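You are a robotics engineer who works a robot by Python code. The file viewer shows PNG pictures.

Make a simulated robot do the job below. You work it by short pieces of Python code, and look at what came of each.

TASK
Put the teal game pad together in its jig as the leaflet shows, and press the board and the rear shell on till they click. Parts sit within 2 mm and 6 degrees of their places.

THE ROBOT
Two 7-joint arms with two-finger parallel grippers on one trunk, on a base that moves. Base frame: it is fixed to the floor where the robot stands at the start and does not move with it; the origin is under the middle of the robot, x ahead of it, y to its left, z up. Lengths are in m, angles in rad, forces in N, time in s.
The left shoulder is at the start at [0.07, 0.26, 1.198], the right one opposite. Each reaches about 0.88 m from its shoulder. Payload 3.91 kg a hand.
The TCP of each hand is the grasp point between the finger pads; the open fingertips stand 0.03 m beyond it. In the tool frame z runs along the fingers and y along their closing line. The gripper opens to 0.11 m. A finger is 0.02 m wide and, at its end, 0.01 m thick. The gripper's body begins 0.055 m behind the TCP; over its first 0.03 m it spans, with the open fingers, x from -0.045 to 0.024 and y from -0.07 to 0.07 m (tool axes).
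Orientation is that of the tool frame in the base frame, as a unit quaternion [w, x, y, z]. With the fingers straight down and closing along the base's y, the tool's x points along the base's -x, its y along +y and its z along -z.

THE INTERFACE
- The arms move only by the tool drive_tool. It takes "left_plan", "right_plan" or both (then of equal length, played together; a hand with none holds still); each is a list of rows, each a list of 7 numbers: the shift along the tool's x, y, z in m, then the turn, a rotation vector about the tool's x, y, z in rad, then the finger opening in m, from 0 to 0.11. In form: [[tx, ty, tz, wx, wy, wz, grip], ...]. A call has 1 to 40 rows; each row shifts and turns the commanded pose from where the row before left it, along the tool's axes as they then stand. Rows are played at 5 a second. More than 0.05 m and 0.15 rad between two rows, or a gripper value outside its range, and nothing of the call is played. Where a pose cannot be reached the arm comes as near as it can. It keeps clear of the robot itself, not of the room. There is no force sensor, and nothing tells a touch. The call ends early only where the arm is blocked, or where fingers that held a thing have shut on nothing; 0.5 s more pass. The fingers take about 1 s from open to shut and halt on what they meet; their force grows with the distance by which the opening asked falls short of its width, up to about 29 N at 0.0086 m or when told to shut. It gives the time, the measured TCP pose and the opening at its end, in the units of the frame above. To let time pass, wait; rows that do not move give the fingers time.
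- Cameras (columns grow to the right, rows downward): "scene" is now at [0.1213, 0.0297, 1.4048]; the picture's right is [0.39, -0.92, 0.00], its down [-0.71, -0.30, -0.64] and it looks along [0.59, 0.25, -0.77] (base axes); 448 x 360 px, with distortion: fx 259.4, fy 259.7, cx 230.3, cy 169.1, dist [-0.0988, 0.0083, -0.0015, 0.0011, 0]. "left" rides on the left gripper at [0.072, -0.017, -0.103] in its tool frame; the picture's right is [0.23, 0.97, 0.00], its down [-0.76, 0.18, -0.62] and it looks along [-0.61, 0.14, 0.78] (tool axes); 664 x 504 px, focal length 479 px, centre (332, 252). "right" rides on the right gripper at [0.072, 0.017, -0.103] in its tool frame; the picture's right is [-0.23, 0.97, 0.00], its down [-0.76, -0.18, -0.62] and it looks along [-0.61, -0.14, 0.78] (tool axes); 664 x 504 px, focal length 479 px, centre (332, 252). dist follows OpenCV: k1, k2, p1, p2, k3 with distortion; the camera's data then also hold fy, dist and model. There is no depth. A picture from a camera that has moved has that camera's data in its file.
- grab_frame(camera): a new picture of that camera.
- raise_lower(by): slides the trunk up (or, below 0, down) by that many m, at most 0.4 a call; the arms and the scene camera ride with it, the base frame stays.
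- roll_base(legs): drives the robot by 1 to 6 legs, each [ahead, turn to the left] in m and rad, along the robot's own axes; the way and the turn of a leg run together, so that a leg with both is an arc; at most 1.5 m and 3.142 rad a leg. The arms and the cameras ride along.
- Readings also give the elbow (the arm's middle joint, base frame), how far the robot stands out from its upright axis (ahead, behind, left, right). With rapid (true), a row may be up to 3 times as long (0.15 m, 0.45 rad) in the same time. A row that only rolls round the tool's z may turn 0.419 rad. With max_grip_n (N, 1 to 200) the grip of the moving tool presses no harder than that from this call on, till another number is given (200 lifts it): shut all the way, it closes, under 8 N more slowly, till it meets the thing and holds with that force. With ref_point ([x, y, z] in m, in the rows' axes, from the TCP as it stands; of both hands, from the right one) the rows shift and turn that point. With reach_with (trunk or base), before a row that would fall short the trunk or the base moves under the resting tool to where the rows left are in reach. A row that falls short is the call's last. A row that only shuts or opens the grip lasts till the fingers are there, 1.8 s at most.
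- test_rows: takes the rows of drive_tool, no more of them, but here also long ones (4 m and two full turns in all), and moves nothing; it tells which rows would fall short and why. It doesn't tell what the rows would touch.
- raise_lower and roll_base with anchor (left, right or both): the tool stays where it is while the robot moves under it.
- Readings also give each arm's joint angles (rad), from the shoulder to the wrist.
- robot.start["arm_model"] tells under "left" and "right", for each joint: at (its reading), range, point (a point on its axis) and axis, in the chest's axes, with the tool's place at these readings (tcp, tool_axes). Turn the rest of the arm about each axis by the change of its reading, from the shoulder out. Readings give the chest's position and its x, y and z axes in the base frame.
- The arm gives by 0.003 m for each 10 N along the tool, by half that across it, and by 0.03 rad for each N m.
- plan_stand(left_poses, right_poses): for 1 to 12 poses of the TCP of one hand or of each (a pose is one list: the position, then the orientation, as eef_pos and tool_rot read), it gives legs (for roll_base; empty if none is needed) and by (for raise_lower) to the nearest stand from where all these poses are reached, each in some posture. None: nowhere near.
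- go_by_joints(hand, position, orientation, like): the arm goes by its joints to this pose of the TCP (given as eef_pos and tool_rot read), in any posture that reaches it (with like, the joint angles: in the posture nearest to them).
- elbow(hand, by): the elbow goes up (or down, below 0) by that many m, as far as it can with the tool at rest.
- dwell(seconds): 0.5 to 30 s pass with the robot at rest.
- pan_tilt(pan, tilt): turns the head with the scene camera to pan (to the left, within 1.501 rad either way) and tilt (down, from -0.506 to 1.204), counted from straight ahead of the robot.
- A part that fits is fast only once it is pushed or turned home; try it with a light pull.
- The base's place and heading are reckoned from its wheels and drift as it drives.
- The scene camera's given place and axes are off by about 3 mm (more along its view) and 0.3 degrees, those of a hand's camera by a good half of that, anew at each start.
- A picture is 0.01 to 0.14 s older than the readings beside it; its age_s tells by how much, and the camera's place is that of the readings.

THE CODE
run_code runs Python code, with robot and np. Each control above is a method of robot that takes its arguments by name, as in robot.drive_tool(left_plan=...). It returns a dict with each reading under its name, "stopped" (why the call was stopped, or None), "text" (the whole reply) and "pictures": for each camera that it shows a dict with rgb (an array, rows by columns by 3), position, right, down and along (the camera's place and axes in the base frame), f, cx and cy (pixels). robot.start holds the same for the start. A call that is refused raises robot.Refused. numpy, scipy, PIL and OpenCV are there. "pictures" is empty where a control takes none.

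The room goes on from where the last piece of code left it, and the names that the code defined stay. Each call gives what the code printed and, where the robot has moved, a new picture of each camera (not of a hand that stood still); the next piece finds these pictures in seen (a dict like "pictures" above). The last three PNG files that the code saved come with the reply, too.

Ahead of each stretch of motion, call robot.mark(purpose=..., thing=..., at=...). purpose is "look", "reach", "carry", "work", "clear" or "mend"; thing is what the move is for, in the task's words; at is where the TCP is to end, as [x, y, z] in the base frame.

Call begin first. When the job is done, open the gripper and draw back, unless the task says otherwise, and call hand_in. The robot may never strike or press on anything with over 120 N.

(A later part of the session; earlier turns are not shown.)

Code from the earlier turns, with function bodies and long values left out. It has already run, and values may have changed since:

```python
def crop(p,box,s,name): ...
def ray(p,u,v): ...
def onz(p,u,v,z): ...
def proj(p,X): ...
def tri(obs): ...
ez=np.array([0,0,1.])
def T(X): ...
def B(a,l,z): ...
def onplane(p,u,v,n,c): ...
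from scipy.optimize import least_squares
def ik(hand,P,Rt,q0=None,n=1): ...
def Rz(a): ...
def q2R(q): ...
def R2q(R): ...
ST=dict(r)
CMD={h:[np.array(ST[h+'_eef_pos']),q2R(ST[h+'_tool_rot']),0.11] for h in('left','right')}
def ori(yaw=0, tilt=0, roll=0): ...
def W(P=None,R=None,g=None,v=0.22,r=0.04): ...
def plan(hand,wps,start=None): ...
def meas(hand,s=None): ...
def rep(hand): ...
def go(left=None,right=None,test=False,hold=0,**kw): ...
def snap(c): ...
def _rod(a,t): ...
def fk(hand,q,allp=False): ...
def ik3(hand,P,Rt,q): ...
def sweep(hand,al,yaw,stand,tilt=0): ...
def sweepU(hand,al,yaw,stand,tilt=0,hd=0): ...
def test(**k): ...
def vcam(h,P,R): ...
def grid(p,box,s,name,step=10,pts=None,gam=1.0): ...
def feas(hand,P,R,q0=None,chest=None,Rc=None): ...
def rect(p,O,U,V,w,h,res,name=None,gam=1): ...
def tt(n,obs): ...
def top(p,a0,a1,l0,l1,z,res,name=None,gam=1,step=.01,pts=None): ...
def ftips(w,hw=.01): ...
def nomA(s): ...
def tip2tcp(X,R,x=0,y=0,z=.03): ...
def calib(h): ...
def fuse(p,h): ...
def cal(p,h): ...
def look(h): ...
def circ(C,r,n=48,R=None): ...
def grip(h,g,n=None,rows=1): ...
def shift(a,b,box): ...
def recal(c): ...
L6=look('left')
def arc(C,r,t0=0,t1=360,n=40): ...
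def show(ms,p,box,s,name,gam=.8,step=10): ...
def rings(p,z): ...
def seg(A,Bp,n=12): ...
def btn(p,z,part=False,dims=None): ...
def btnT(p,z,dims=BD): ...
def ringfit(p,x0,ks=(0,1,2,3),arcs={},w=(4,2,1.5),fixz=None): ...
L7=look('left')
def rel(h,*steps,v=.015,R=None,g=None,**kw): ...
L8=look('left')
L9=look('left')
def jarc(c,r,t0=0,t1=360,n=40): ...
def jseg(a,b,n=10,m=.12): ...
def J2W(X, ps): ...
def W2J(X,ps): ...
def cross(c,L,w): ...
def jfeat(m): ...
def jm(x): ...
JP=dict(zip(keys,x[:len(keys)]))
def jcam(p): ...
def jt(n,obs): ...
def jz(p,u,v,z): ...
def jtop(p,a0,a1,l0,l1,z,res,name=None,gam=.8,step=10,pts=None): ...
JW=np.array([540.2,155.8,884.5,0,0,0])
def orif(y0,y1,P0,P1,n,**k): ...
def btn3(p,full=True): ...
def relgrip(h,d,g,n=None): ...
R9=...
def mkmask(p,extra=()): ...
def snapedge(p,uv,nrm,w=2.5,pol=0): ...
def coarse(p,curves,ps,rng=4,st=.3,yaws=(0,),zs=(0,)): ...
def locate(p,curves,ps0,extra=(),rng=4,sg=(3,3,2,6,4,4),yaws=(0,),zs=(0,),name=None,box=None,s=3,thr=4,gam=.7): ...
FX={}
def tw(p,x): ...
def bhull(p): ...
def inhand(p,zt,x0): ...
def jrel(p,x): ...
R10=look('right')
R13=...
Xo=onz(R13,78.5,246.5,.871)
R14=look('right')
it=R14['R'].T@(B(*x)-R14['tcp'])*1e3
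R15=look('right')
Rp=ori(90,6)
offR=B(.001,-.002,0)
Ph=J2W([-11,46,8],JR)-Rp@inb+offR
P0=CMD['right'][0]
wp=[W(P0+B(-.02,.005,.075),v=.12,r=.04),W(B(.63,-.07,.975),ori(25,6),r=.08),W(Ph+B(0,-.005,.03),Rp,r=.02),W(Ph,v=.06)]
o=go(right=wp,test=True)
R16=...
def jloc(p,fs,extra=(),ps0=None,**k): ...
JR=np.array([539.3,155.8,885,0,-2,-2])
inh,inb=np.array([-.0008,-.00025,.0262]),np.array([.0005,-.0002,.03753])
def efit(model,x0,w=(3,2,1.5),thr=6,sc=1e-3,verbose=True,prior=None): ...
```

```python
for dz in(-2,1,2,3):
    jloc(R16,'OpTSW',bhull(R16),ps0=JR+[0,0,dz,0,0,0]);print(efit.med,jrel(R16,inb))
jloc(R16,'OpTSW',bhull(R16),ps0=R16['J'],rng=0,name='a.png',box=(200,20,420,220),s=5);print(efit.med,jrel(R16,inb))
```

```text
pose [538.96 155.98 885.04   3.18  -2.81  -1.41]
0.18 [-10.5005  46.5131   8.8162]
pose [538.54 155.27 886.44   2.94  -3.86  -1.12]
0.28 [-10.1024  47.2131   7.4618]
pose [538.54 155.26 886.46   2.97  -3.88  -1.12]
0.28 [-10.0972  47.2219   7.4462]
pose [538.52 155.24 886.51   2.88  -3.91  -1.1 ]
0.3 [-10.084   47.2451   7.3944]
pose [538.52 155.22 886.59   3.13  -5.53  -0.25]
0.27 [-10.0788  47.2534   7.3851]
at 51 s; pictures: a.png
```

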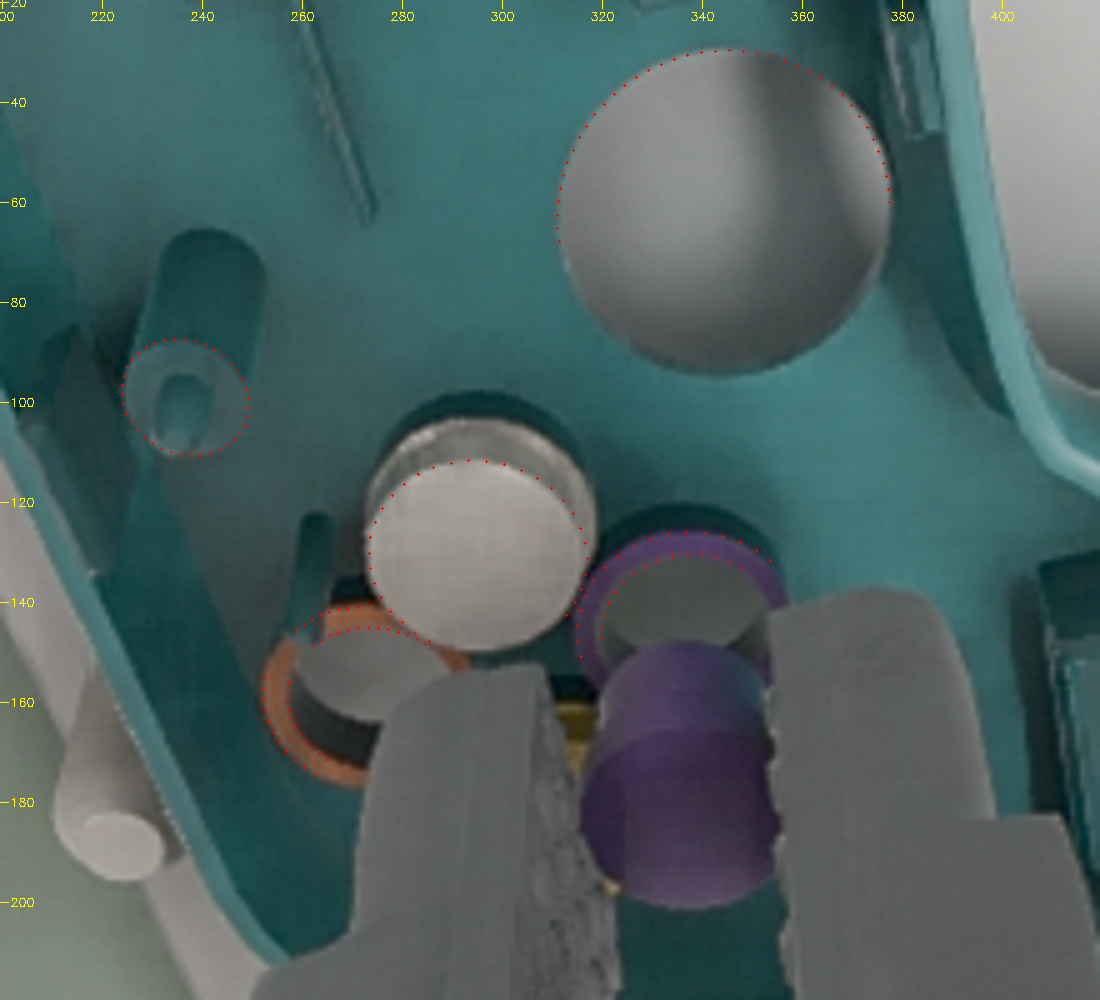

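```python
rel('right',(-.55,-.65,-4),(0,0,-5.8),v=.014)
R17=look('right');jloc(R17,'OpTS',bhull(R17),ps0=JR,name='a.png',box=(220,50,420,220),s=5,sg=(3,3,.2,3,1,1))
print(jrel(R17,inh),jrel(R17,inb),jrel(R17,ftips(.03))[:,2]);_=inhand(R17,.0262,inh)
```

```text
right t 52.2 T [0.5289 0.1979 0.9232] err mm [-0.1084  2.0608  2.6387] rot err deg [ 0.4   0.08 -0.15] w 0.0126 q [1.506, -0.244, -1.939, 1.19, -1.108, 0.063, 1.676] elbow [ 0.509  -0.0513  1.2657] chest z 1.2985
fused-cmd mm [-0.5  2.7  2.3] deg [ 0.42  0.15 -0.17]
pose [539.42 156.78 885.44  -1.04  -1.63  -2.26]
[-10.6717  45.4542  11.6121] [-10.777   45.4471   0.2082] [6.541  8.8081 6.6863 8.9534]
fit [528.72 202.27 528.69 202.14] n 85 med 0.19
in hand [-0.7991 -0.1962 26.2   ] [ 0.5986 -0.1943 37.5148]
at 52 s; pictures: scene, right, a.png
```

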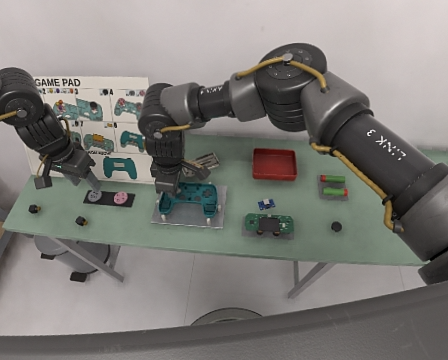

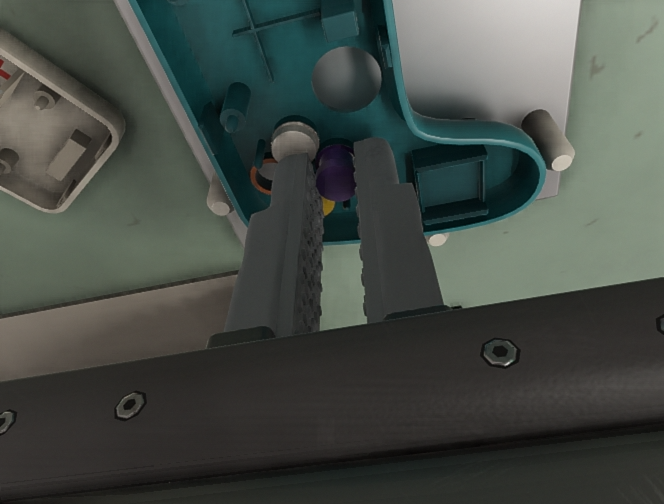

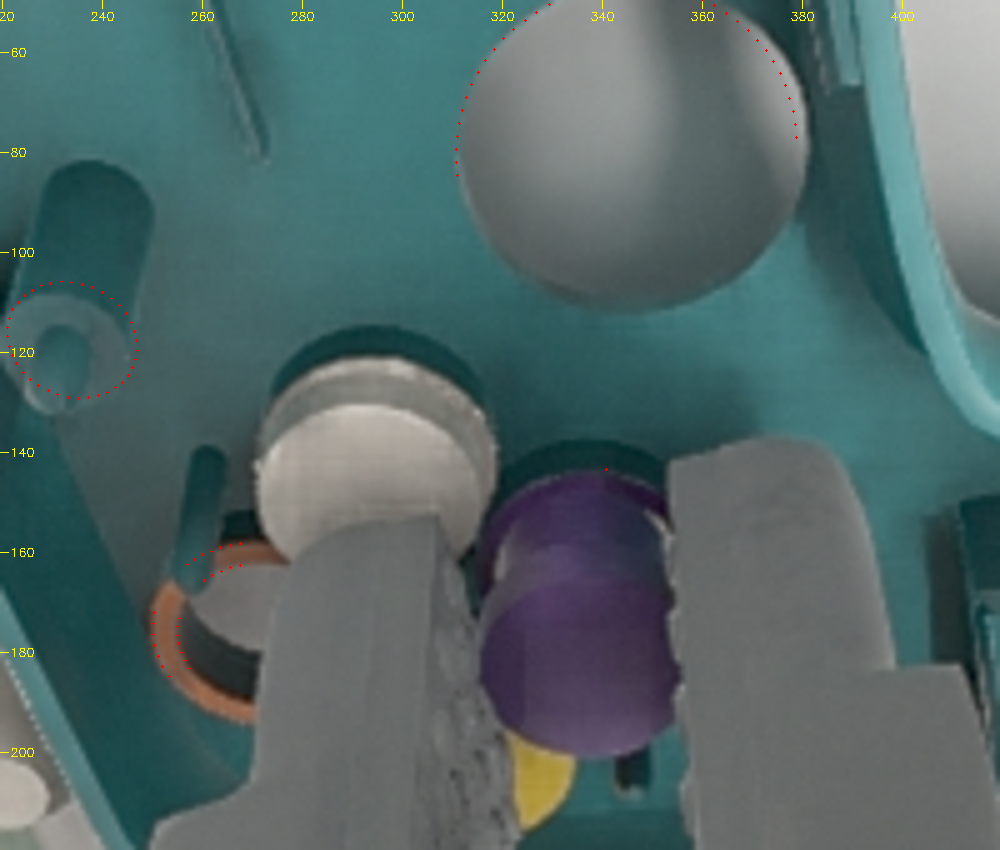

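```python
jloc(R17,'OpTS',bhull(R17),ps0=JR,zs=(0,1,2,3,4),rng=3,name='a.png',box=(200,20,420,220),s=4,sg=(3,3,3,3,1,1));print(efit.med)
print(jrel(R17,inh),jrel(R17,inb),jrel(R17,ftips(.03))[:,2])
jloc(R16,'OpTS',bhull(R16),ps0=JR,zs=(0,1,2,3,4),rng=3,sg=(3,3,3,3,1,1));print(efit.med,jrel(R16,inb))
grid(R17,(305,130,370,190),13,'b.png',gam=.5);
```

```text
pose [539.07 155.4  889.24   8.21  -2.48  -2.11]
0.25
[-9.8927 46.9291  7.8506] [-9.9963 46.9325 -3.5534] [2.7728 5.0566 2.914  5.1977]
pose [538.47 155.19 886.6    3.27  -3.33  -1.47]
0.26 [-10.0116  47.2982   7.2823]
at 52 s; pictures: a.png, b.png
```

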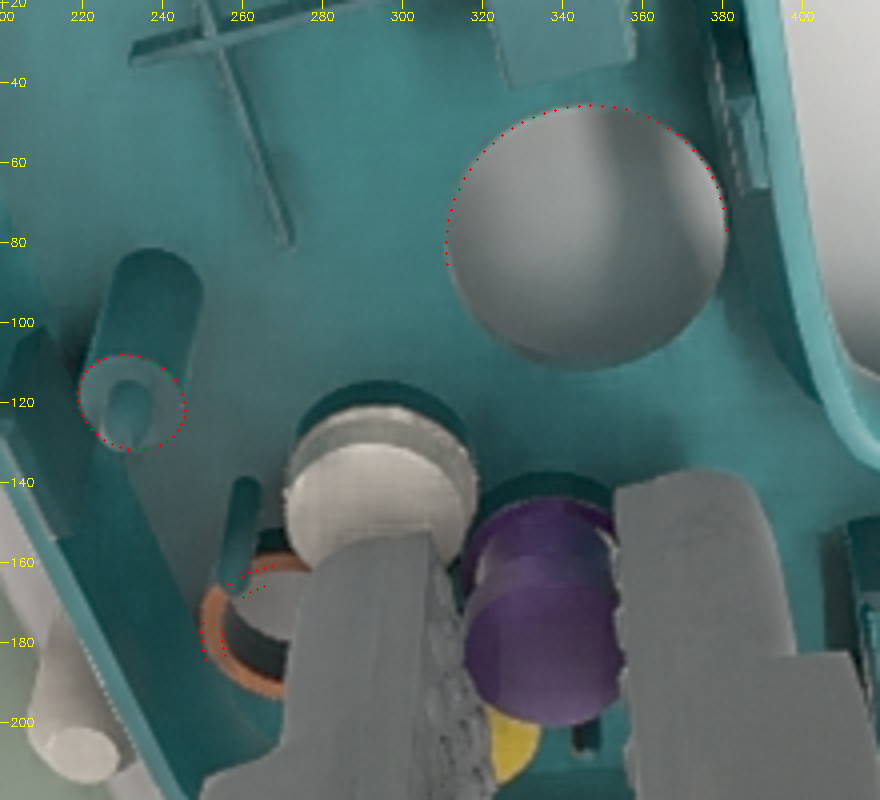

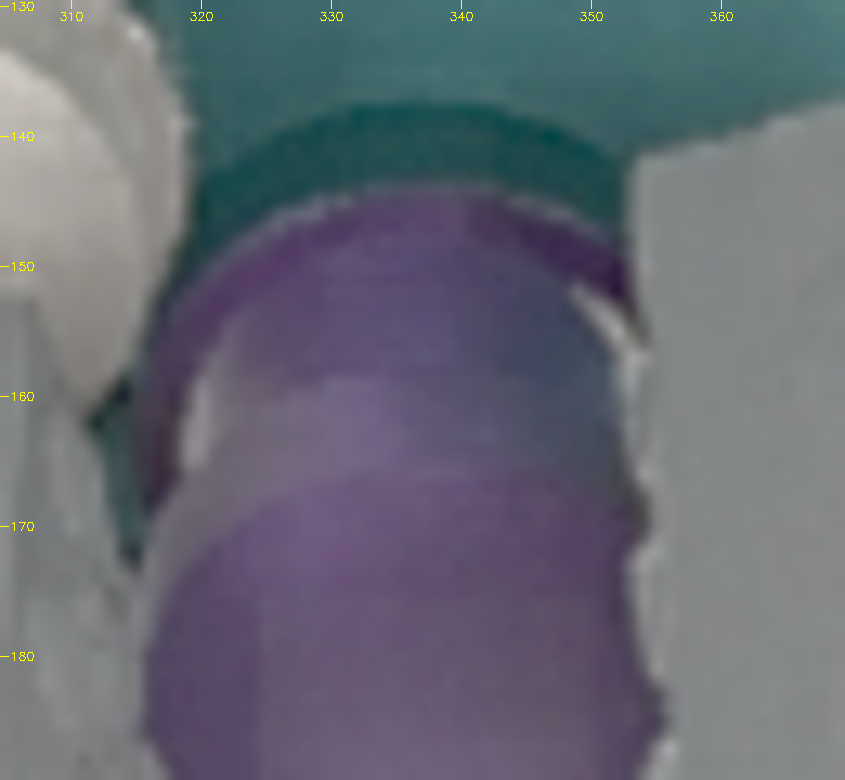

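```python
robot.mark(purpose="clear",thing="purple button",at=list(CMD['right'][0]+ez*.05))
grip('right',.0175)
R18=look('right');print(shift(R17,R18,(200,20,400,115)))
grid(R18,(220,70,450,230),5,'a.png',gam=.6);
```

```text
right t 53.3 T [0.529  0.1976 0.9228] err mm [0.0005 1.717  2.2387] rot err deg [-0.15  0.24 -0.14] w 0.0196 q [1.506, -0.251, -1.943, 1.183, -1.114, 0.068, 1.674] elbow [ 0.5084 -0.0518  1.2657] chest z 1.2984
fused-cmd mm [-1.3  2.1  1.7] deg [-0.14  0.28 -0.21]
(array([0.4161, 0.9962], dtype=float32), 0.972)
at 53 s; pictures: scene, right, a.png
```

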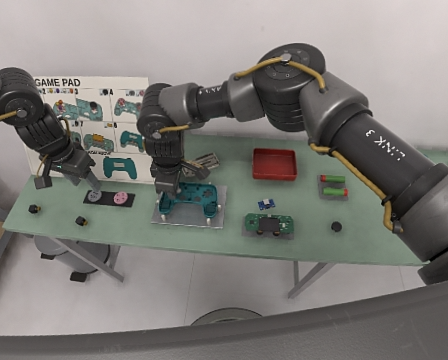

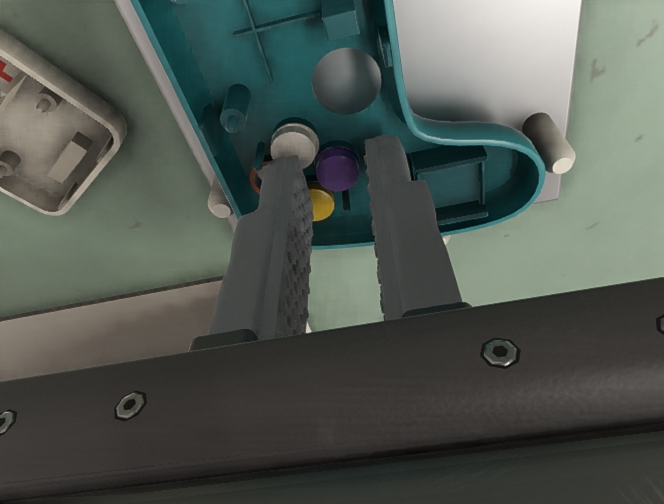

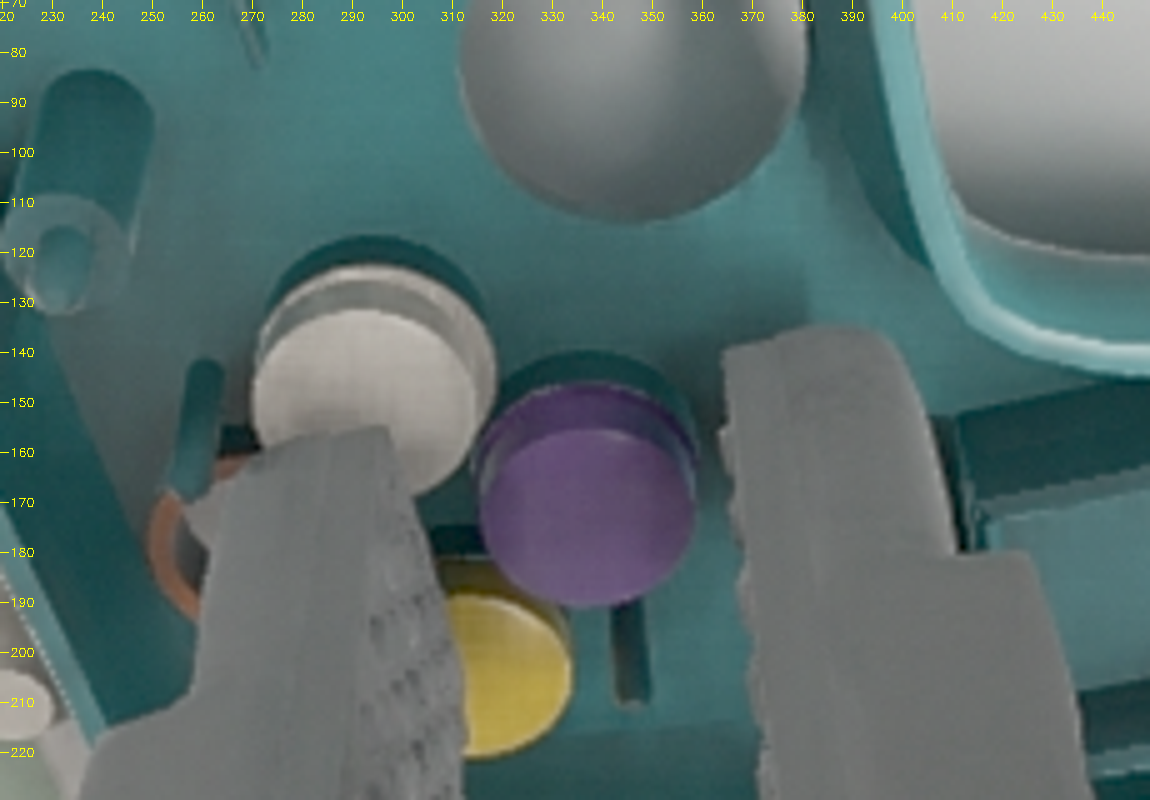

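```python
Rg=ori(0,13)
Ph=tip2tcp(Xo+B(-.004,0,.022),Rg,x=.006)+B(.001,-.002,.001)
P0=CMD['right'][0]
wp=[W(P0+ez*.055,v=.12,r=.03),W(B(.69,-.29,.96),ori(6,12),.024,r=.04),W(Ph,Rg,v=.1)]
o=go(right=wp,test=True)
if 'every row' in o['text']:
    robot.mark(purpose="reach",thing="orange button",at=list(Xo+ez*.026))
    go(right=wp);R19=look('right')
    grid(R19,(270,70,410,210),6,'a.png',gam=.7,pts=[proj(R19,circ(Xo,.0068))])
jt('pegP',[(R9,343.7,53),(L9,395.5,83),(R16,223,189)]);jt('pegU',[(L8,514.5,19),(R16,432,219)])
for z in(8,9,10):print(z,jz(L7,200,78.5,z),jz(R9,560,195,z),jz(R16,391,30,z))
```

```text
19 rows: every row is in reach
right t 57.7 T [ 0.7372 -0.3324  0.9246] err mm [-1.5693  2.0232  0.0192] rot err deg [ 0.12 -0.12 -0.02] w 0.0244 q [1.497, 0.871, -1.888, 1.356, -1.023, -0.115, 2.267] elbow [ 0.499  -0.4536  1.2693] chest z 1.2971
fused-cmd mm [-1.7  1.8 -0.3] deg [ 0.01 -0.04  0.  ]
pegP [30.29 49.93  4.73] [0.26 0.15 0.25]
pegU [-38.55  83.88   3.23] [0.11 0.11]
8 [-32.8657   4.1205   8.    ] [-34.4871 -16.0749   8.    ] [-33.3809  10.0841   8.    ]
9 [-33.5406   4.6883   9.    ] [-33.7504 -15.6783   9.    ] [-33.3186   9.6925   9.    ]
10 [-34.2154   5.256   10.    ] [-33.0136 -15.2818  10.    ] [-33.2563   9.3009  10.    ]
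at 58 s; pictures: scene, right, a.png
```

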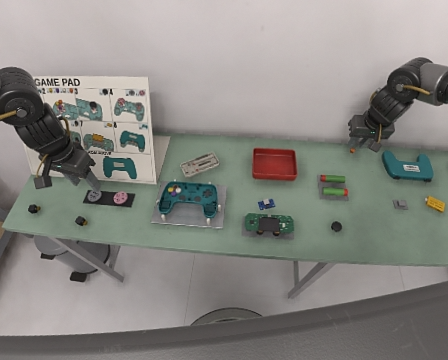

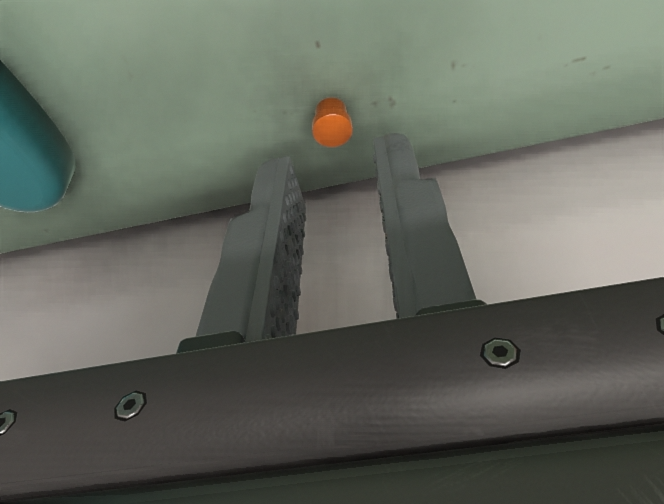

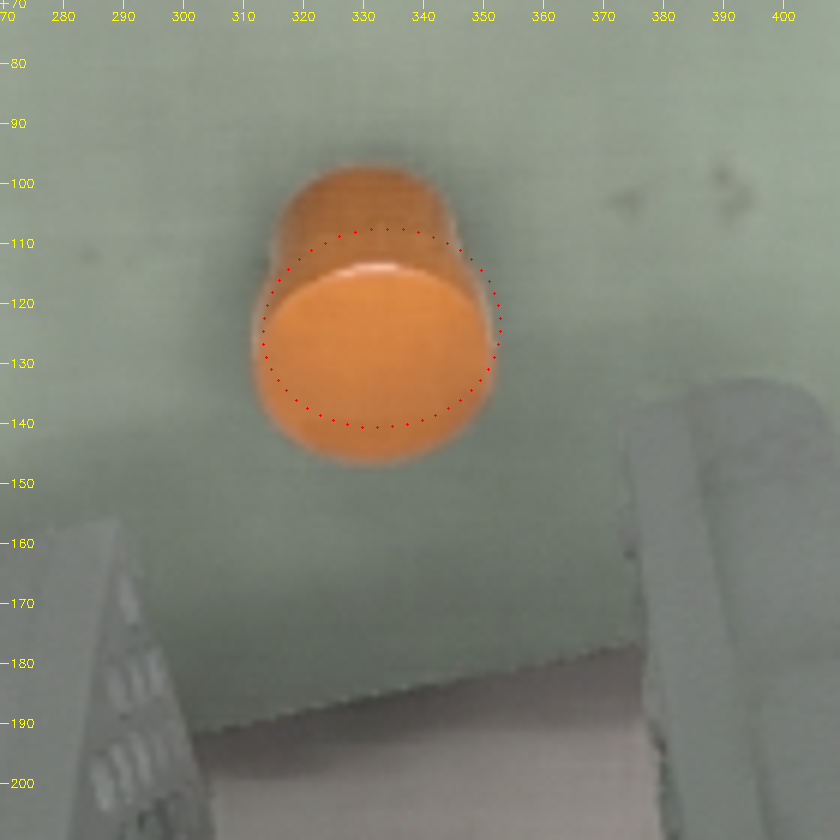

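```python
c=T(onz(R19,332,130,.872));xo=efit(btn3(R19),c)
x14=efit(btn3(R14),T(onz(R14,36,290,.871)));x13=efit(btn3(R13),T(Xo))
print('edge',T(onz(R19,340,184,.858)),T(onz(R14,330,281.5,.858)))
JQ=dict(fz=-3.6,sr=9.97,pz=11.,pr=3.5,fa=22.,na=-33.6,rz=9.2,Pa=30.3,Pl=49.9,Pz=4.7,Pr=3.4,Ua=-39.,Ul=83.2)
def jfeat2(m,p):
    F=jfeat({**JP,**m});c=W2J(p['position'],JW)
    for n,s in(('S',1),('s',-1)):
        t=np.degrees(np.arctan2(c[1]-21*s,c[0]+19));F[n]=[jarc((-19,21*s,m['fz']),m['sr'],t-90,t+90)]
    F['F']=[jseg((m['fa'],a,m['rz']),(m['fa'],b,m['rz']),20,0) for a,b in((-14,14),(32,48),(-48,-32))]
    F['N']=[jseg((m['na'],a,m['rz']),(m['na'],b,m['rz']),20,0) for a,b in((16,25),(-25,-16),(-4,4))]
    F['P']=[jarc((m['Pa'],m['Pl'],m['Pz']),m['Pr'])];F['Q']=[jarc((m['Pa'],-m['Pl'],m['Pz']),m['Pr'])]
    F['U']=[jarc((m['Ua'],m['Ul'],m['Pz']),m['Pr'])];F['V']=[jarc((m['Ua'],-m['Ul'],m['Pz']),m['Pr'])]
    F.update(FX);return F
VW=[(L6,'oypwxtFN'),(L7,'ypxtFN'),(L8,'ypxtFNU'),(L9,'oyxtTFPQ'),(R9,'oyxTtSsFNP'),(R10,'oxTtSsFNP'),(R16,'OpTSFNP'),(R17,'OTSFNP')]
VQ=[]
for p,f in VW:
    q=dict(p);q['mask']=mkmask(p,[np.vstack([circ(tw(p,[0,0,.026]),.008),circ(tw(p,[.002,0,.038]),.007)])] if p is not L9 else []);VQ.append((q,f))
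keys=list(JQ)
def jm(x):
    m=dict(zip(keys,x[:len(keys)]));out=[]
    for i,(p,fs) in enumerate(VQ):
        F=jfeat2(m,p);ps=x[len(keys)+6*i:len(keys)+6*i+6];out+=[(p,J2W(c,ps)) for f in fs for c in F[f]]
    return out
R16['J']=np.array([538.7,155.5,886,2,-3,-1.5]);R17['J']=np.array([539.3,156,887.8,2,-3,-2])
x0=np.r_[list(JQ.values()),np.concatenate([p['J'] for p,_ in VW])]
sg=np.r_[np.ones(len(keys))*5,np.tile([2,2,2,3,2,2],len(VW))]
x=efit(jm,x0,w=(2.5,1.5,1.5),thr=4,sc=1,prior=lambda y:(y-x0)/sg*.4,verbose=False);print(efit.med)
JQ=dict(zip(keys,x[:len(keys)]));print({k:float(round(v,2)) for k,v in JQ.items()});PS=x[len(keys):].reshape(-1,6);print(PS.round(2))
for (p,_),ps in zip(VW,PS):p['J']=ps
print(jrel(R16,inb),jrel(R17,inb))
show(jm(x),VQ[-2][0],(130,0,460,230),4.4,'a.png',step=20);
```

```text
fit [ 743.53 -333.13  872.97] n 97 med 0.11
fit [ 744.24 -333.17  871.83] n 96 med 0.12
fit [ 742.86 -333.11  871.3 ] n 96 med 0.14
edge [ 0.7825 -0.3377  0.858 ] [ 0.7829 -0.2304  0.858 ]
0.14
{'fz': -3.62, 'sr': 9.92, 'pz': 11.02, 'pr': 3.51, 'fa': 22.02, 'na': -33.89, 'rz': 9.11, 'Pa': 30.15, 'Pl': 49.93, 'Pz': 4.81, 'Pr': 3.0, 'Ua': -39.36, 'Ul': 83.63}
[[540.72 155.54 884.25   1.55   2.29   4.79]
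 [539.86 155.97 884.48   0.62   2.58   2.96]
 [539.87 155.3  884.4   -0.74   3.24   0.89]
 [541.02 157.11 884.49  -0.57   5.09  -4.63]
 [539.05 155.96 885.89   0.7   -1.29  -4.28]
 [539.37 155.18 884.64   1.2   -2.78  -4.95]
 [538.29 154.6  887.93   1.25 -12.18   1.79]
 [538.94 155.17 889.44   4.8  -14.43   2.41]]
[-9.9479 47.8216  6.3423] [-10.011   47.1671  -3.2417]
at 58 s; pictures: a.png
```

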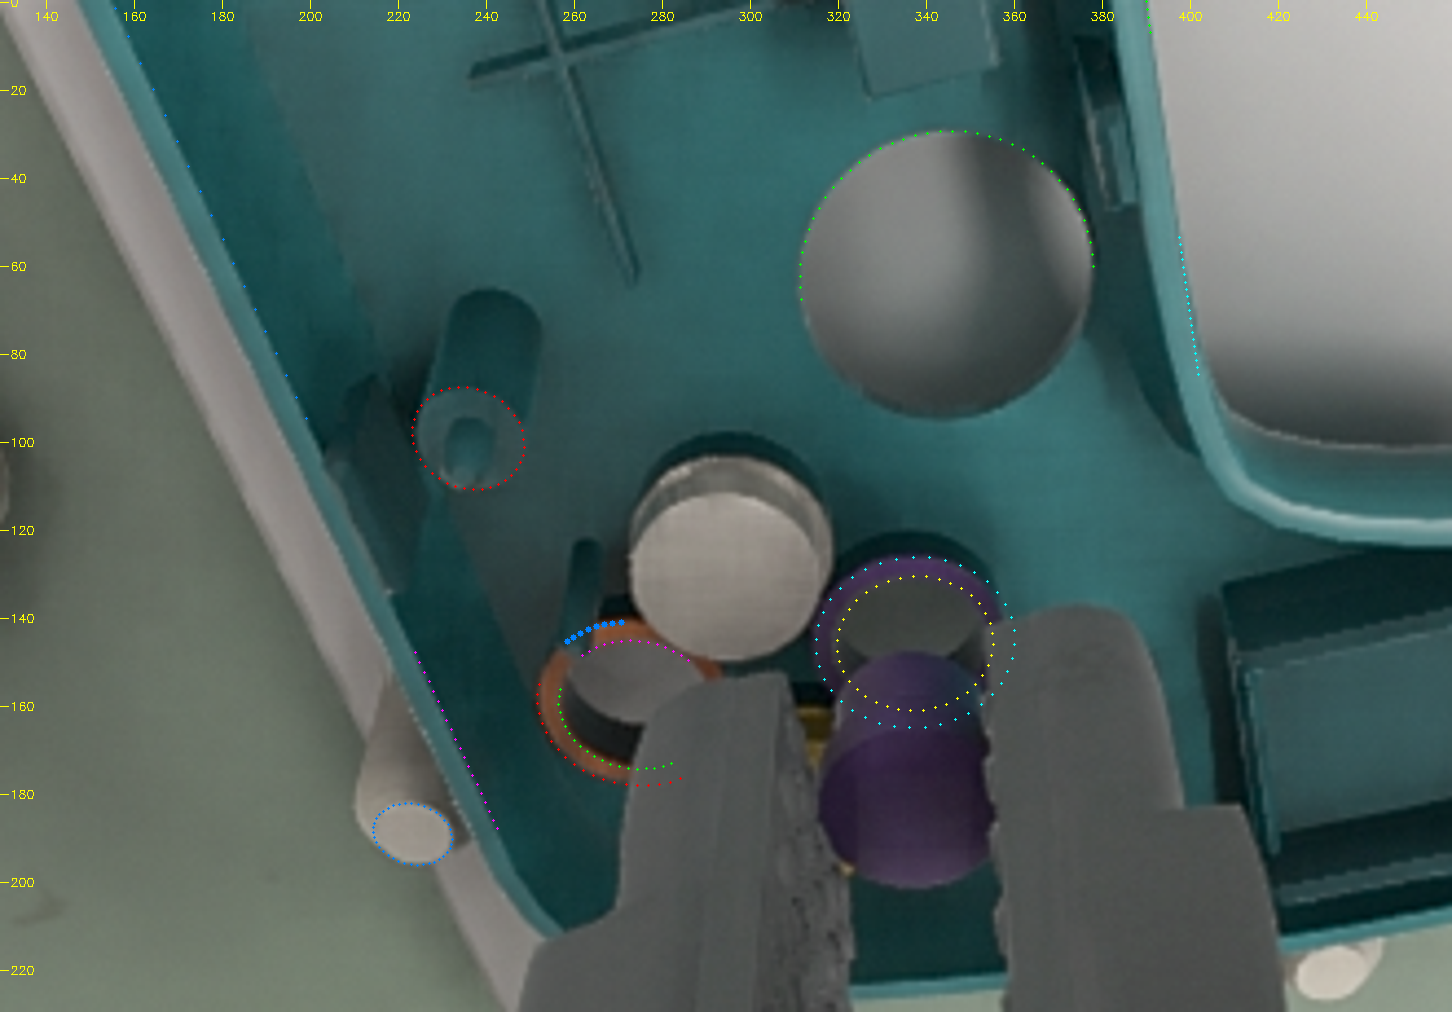

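```python
JQ=dict(fz=-3.6,sr=9.95,pz=11.,pr=3.5,fa=22.1,rz=9.,fo=24.3,foz=8.,na=-32.7,nz=7.8,no=-34.8,noz=7.8,Pa=30.15,Pl=49.93,Pz=4.8,Pr=3.,Ua=-39.36,Ul=83.6)
def jfeat2(m,p):
    F=jfeat({**JP,**m});c=W2J(p['position'],JW)
    for n,s in(('S',1),('s',-1)):
        t=np.degrees(np.arctan2(c[1]-21*s,c[0]+19));F[n]=[jarc((-19,21*s,m['fz']),m['sr'],t-90,t+90)]
    for n,a0,z in(('F','fa','rz'),('f','fo','foz')):F[n]=[jseg((m[a0],a,m[z]),(m[a0],b,m[z]),12,0) for a,b in((-12,12),(32,42),(-42,-32))]
    for n,a0,z in(('N','na','nz'),('n','no','noz')):F[n]=[jseg((m[a0],a,m[z]),(m[a0],b,m[z]),12,0) for a,b in((16,22),(-22,-16),(-4,4))]
    F['P']=[jarc((m['Pa'],m['Pl'],m['Pz']),m['Pr'])];F['Q']=[jarc((m['Pa'],-m['Pl'],m['Pz']),m['Pr'])]
    F['U']=[jarc((m['Ua'],m['Ul'],m['Pz']),m['Pr'])];F['V']=[jarc((m['Ua'],-m['Ul'],m['Pz']),m['Pr'])]
    F.update(FX);return F
fs=['oypwxtFfN','ypxtFfN','ypxtFfNU','oyxtTFfPQ','oyxTtSsFNnP','oxTtSsFNnP','OpTSFfNnP','OTSFfNnP']
VQ=[(q,f) for (q,_),f in zip(VQ,fs)];keys=list(JQ)
R16['J']=np.array([538.97,156,885,3,-3,-1.5]);R17['J']=np.array([539.6,156.5,886.6,3,-3,-2])
x0=np.r_[list(JQ.values()),np.concatenate([p['J'] for p,_ in VW])]
for i in range(4):x0[len(keys)+6*i+5]=0
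sg=np.r_[np.ones(len(keys))*2,np.tile([2,2,2,3,2,2],len(VW))]
x=efit(jm,x0,w=(2,1.5,1.5),thr=4,sc=1,prior=lambda y:(y-x0)/sg*.4,verbose=False);print(efit.med)
JQ=dict(zip(keys,x[:len(keys)]));print({k:float(round(v,2)) for k,v in JQ.items()});PS=x[len(keys):].reshape(-1,6);print(PS.round(2))
for (p,_),ps in zip(VW,PS):p['J']=ps
print(jrel(R16,inb),jrel(R17,inb))
show(jm(x),VQ[-2][0],(130,0,460,230),4.4,'a.png',step=20);show(jm(x),VQ[5][0],(320,10,664,230),4.4,'b.png',step=20);
```

```text
0.12
{'fz': -3.93, 'sr': 9.82, 'pz': 11.02, 'pr': 3.51, 'fa': 22.92, 'rz': 7.96, 'fo': 24.86, 'foz': 7.67, 'na': -32.9, 'nz': 7.91, 'no': -34.99, 'noz': 7.57, 'Pa': 30.25, 'Pl': 49.93, 'Pz': 5.16, 'Pr': 3.0, 'Ua': -39.48, 'Ul': 83.58}
[[540.72 155.54 884.26   1.62   2.14  -0.79]
 [539.84 155.99 884.52   1.2    3.08  -1.2 ]
 [539.86 155.32 884.43  -0.24   3.54  -1.57]
 [541.05 157.09 884.42  -0.53   5.2   -0.31]
 [539.04 155.95 885.88   0.71  -1.17  -3.15]
 [539.36 155.18 884.67   0.88  -2.17  -2.46]
 [538.96 155.93 885.09   3.01  -4.27  -0.76]
 [539.74 156.45 886.76   8.1   -9.01   1.82]]
[-10.5184  46.5499   8.8232] [-10.6748  45.885   -0.8223]
at 58 s; pictures: a.png, b.png
```

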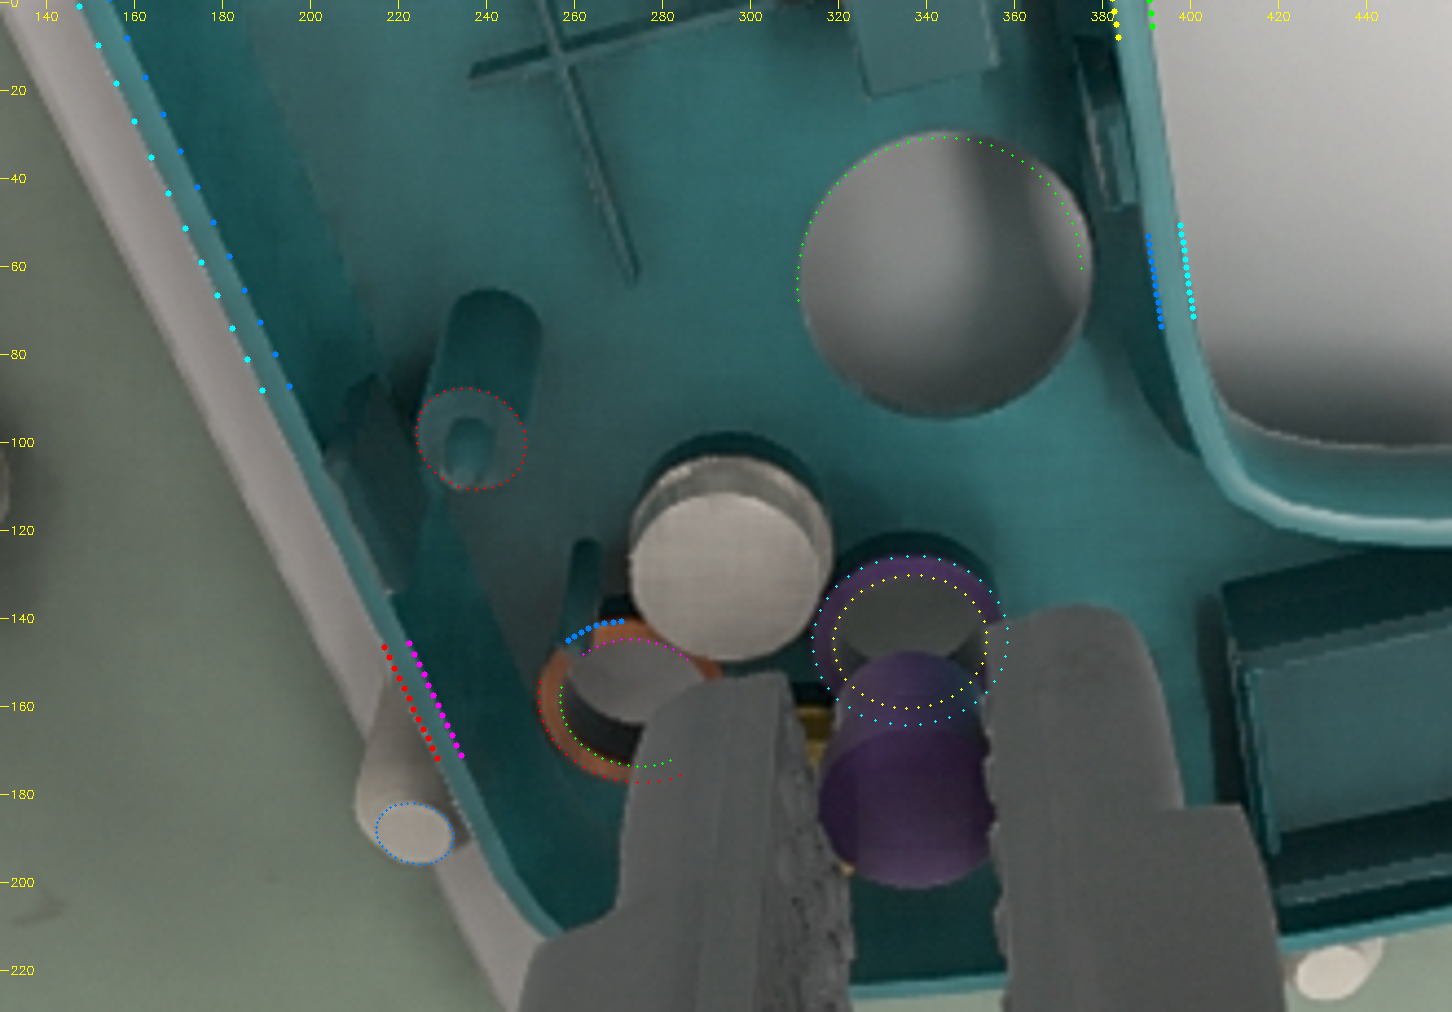

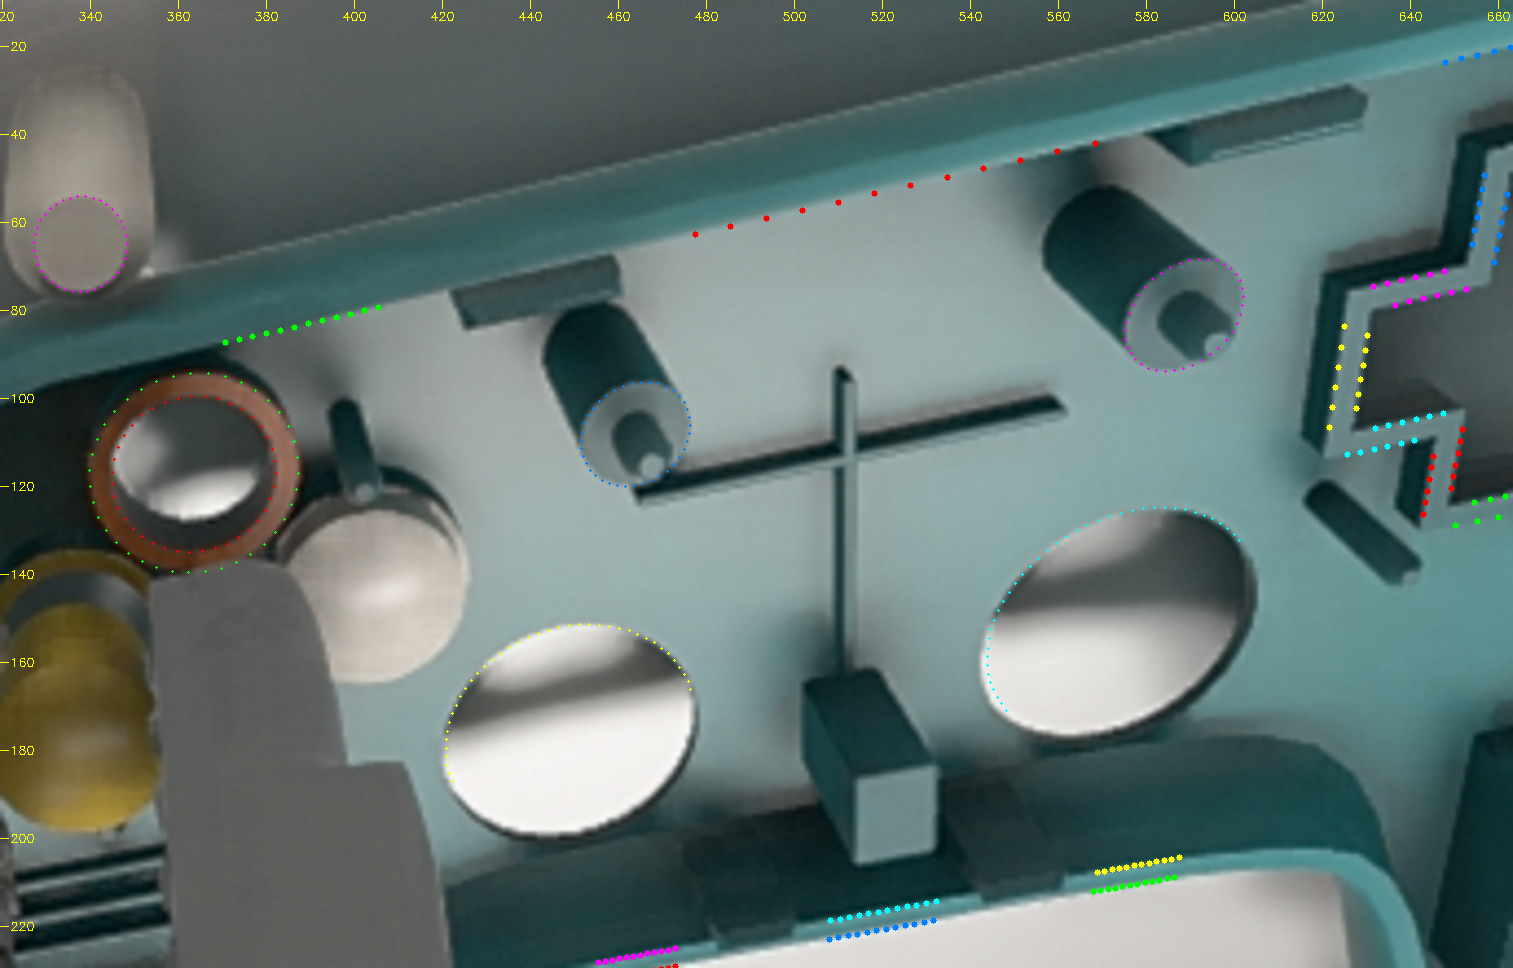

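```python
def sm(x):
    out=[]
    for p in(VQ[4][0],VQ[5][0],VQ[6][0],VQ[7][0]):
        ps=PS[[q is p for q,_ in VQ].index(True)];c=W2J(p['position'],ps)
        for s in(1,-1):
            t=np.degrees(np.arctan2(c[1]-21*s,c[0]+19));out.append((p,J2W(jarc((x[0],x[1]*s,x[2]),x[3],t-90,t+90),ps)))
    return out
SH=efit(sm,[-19.4,21,-3.6,10.2],sc=1)
JQ.update(fa=22.95,rz=8.,na=-32.95,nz=8.)
def jloc(p,fs,extra=(),ps0=None,**k):
    F=jfeat2(JQ,p);c=W2J(p['position'],JW)
    for n,s in(('S',1),('s',-1)):
        t=np.degrees(np.arctan2(c[1]-21*s,c[0]+19));F[n]=[jarc((SH[0],SH[1]*s,SH[2]),SH[3],t-90,t+90)]
    k.setdefault('sg',(3,3,3,4,2,2));k.setdefault('zs',(-1.5,0,1.5))
    p['J']=locate(p,[c for f in fs for c in F[f]],(JR if p['h']=='right' else JW) if ps0 is None else ps0,extra,**k);print(' med',efit.med,efit.n);return p['J']
Xo=onz(R19,*proj(R19,B(*xo)),.8726)
off=CMD['right'][0]-R19['tcp']
Pg=tip2tcp(Xo-ez*.0028,R19['R'],x=.005)
go(right=[W(Pg+off+ez*.010,None,None,v=.05,r=.005),W(Pg+off,v=.03)])
R20=look('right')
x=efit(btn3(R20),T(Xo),w=(5,3,1.5));it=R20['R'].T@(B(*x)-R20['tcp'])*1e3;print('in tool',it)
show(btn3(R20)(x),R20,(280,110,390,210),8,'a.png',gam=.6);
```

```text
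fit [-19.47  21.    -4.11  10.07] n 239 med 0.23
right t 58.9 T [ 0.7419 -0.333   0.8976] err mm [-1.6704  1.9302 -2.8387] rot err deg [ 0.   -0.1  -0.04] w 0.0244 q [1.445, 0.841, -1.888, 1.29, -0.976, -0.112, 2.236] elbow [ 0.4991 -0.4452  1.2565] chest z 1.2971
fused-cmd mm [-1.9  2.4 -1.6] deg [-0.05 -0.02 -0.07]
fit [ 743.05 -333.16  871.5 ] n 97 med 0.13
in tool [ 4.8135 -0.5943 26.9568]
at 59 s; pictures: scene, right, a.png
```

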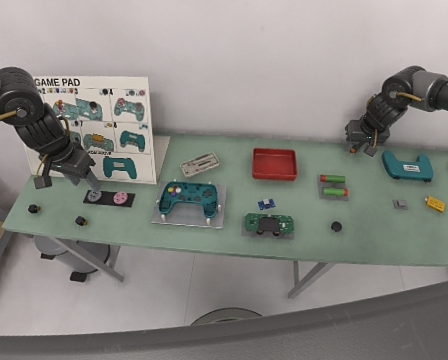

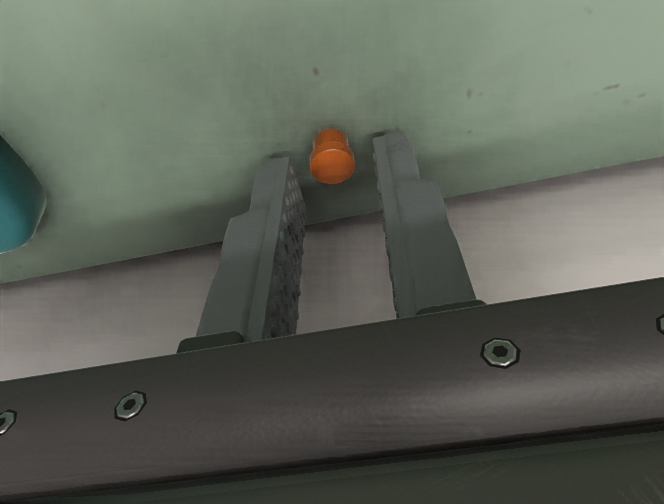

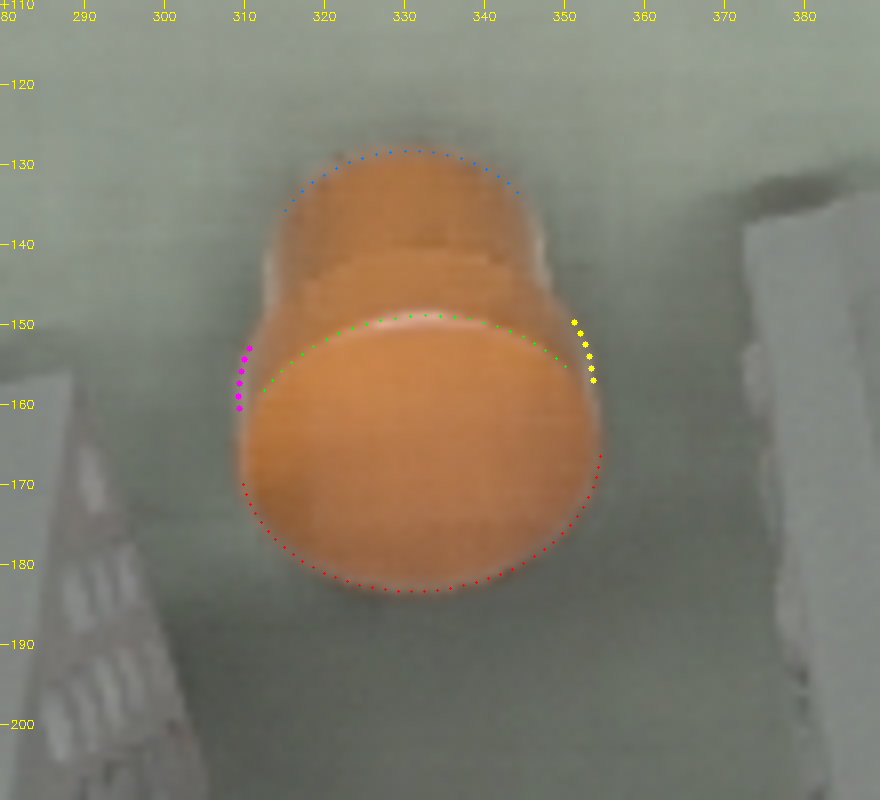

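```python
grip('right',0)
R21=look('right')
inh,inb=inhand(R21,.027,it*1e-3+[0,.0004,0])
assert .0115<ST['right_gripper_width']<.014
Rp=ori(50,13)
Ph=J2W([11,46,7.5],JR)-Rp@inb+B(.0012,-.0022,0)
P0=CMD['right'][0]
wp=[W(P0+B(-.025,.005,.075),v=.12,r=.04),W(B(.62,-.05,.975),ori(25,13),r=.08),W(Ph+B(0,-.005,.03),Rp,r=.02),W(Ph,v=.06)]
o=go(right=wp,test=True)
if 'every row' in o['text']:
    robot.mark(purpose="carry",thing="orange button",at=list(Ph-ez*.007))
    go(right=wp);R22=look('right')
    jloc(R22,'TtSsFfNnP',bhull(R22),name='a.png',box=(120,0,460,240),s=4.4)
    _=inhand(R22,.027,inh)
    print(jrel(R22,inh),jrel(R22,inb),jrel(R22,ftips(.03))[:,2])
```

```text
right t 60.5 T [ 0.742  -0.3332  0.898 ] err mm [-1.6021  1.8063 -2.4387] rot err deg [ 0.02  0.01 -0.03] w 0.0125 q [1.445, 0.841, -1.887, 1.288, -0.976, -0.11, 2.236] elbow [ 0.4991 -0.4452  1.2565] chest z 1.2971
fused-cmd mm [-1.9  2.3 -1.3] deg [-0.03  0.04 -0.08]
fit [ 743.68 -332.77  743.71 -332.81] n 101 med 0.13
in hand [ 4.1949 -0.0817 27.1422] [ 6.7184 -0.1137 38.2595]
19 rows: every row is in reach
right t 65.4 T [0.549  0.2008 0.9323] err mm [-1.0567  2.6722  1.0798] rot err deg [ 0.19  0.29 -0.07] w 0.0125 q [1.475, -0.192, -1.854, 1.264, -1.129, -0.168, 2.356] elbow [ 0.5164 -0.0721  1.2583] chest z 1.3026
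fused-cmd mm [-0.7  2.3  1.1] deg [ 0.09  0.26 -0.12]
pose [539.47 155.67 885.51  -3.    -1.18  -0.17]
 med 0.12 123
fit [550.43 201.81 550.48 201.77] n 99 med 0.18
in hand [ 4.3607  0.0271 26.9625] [ 6.9068 -0.087  38.0742]
[11.0451 46.2312 19.4963] [11.0427 46.2734  8.0962] [15.3312 19.8109 15.4915 19.9712]
at 65 s; pictures: scene, right, a.png
```

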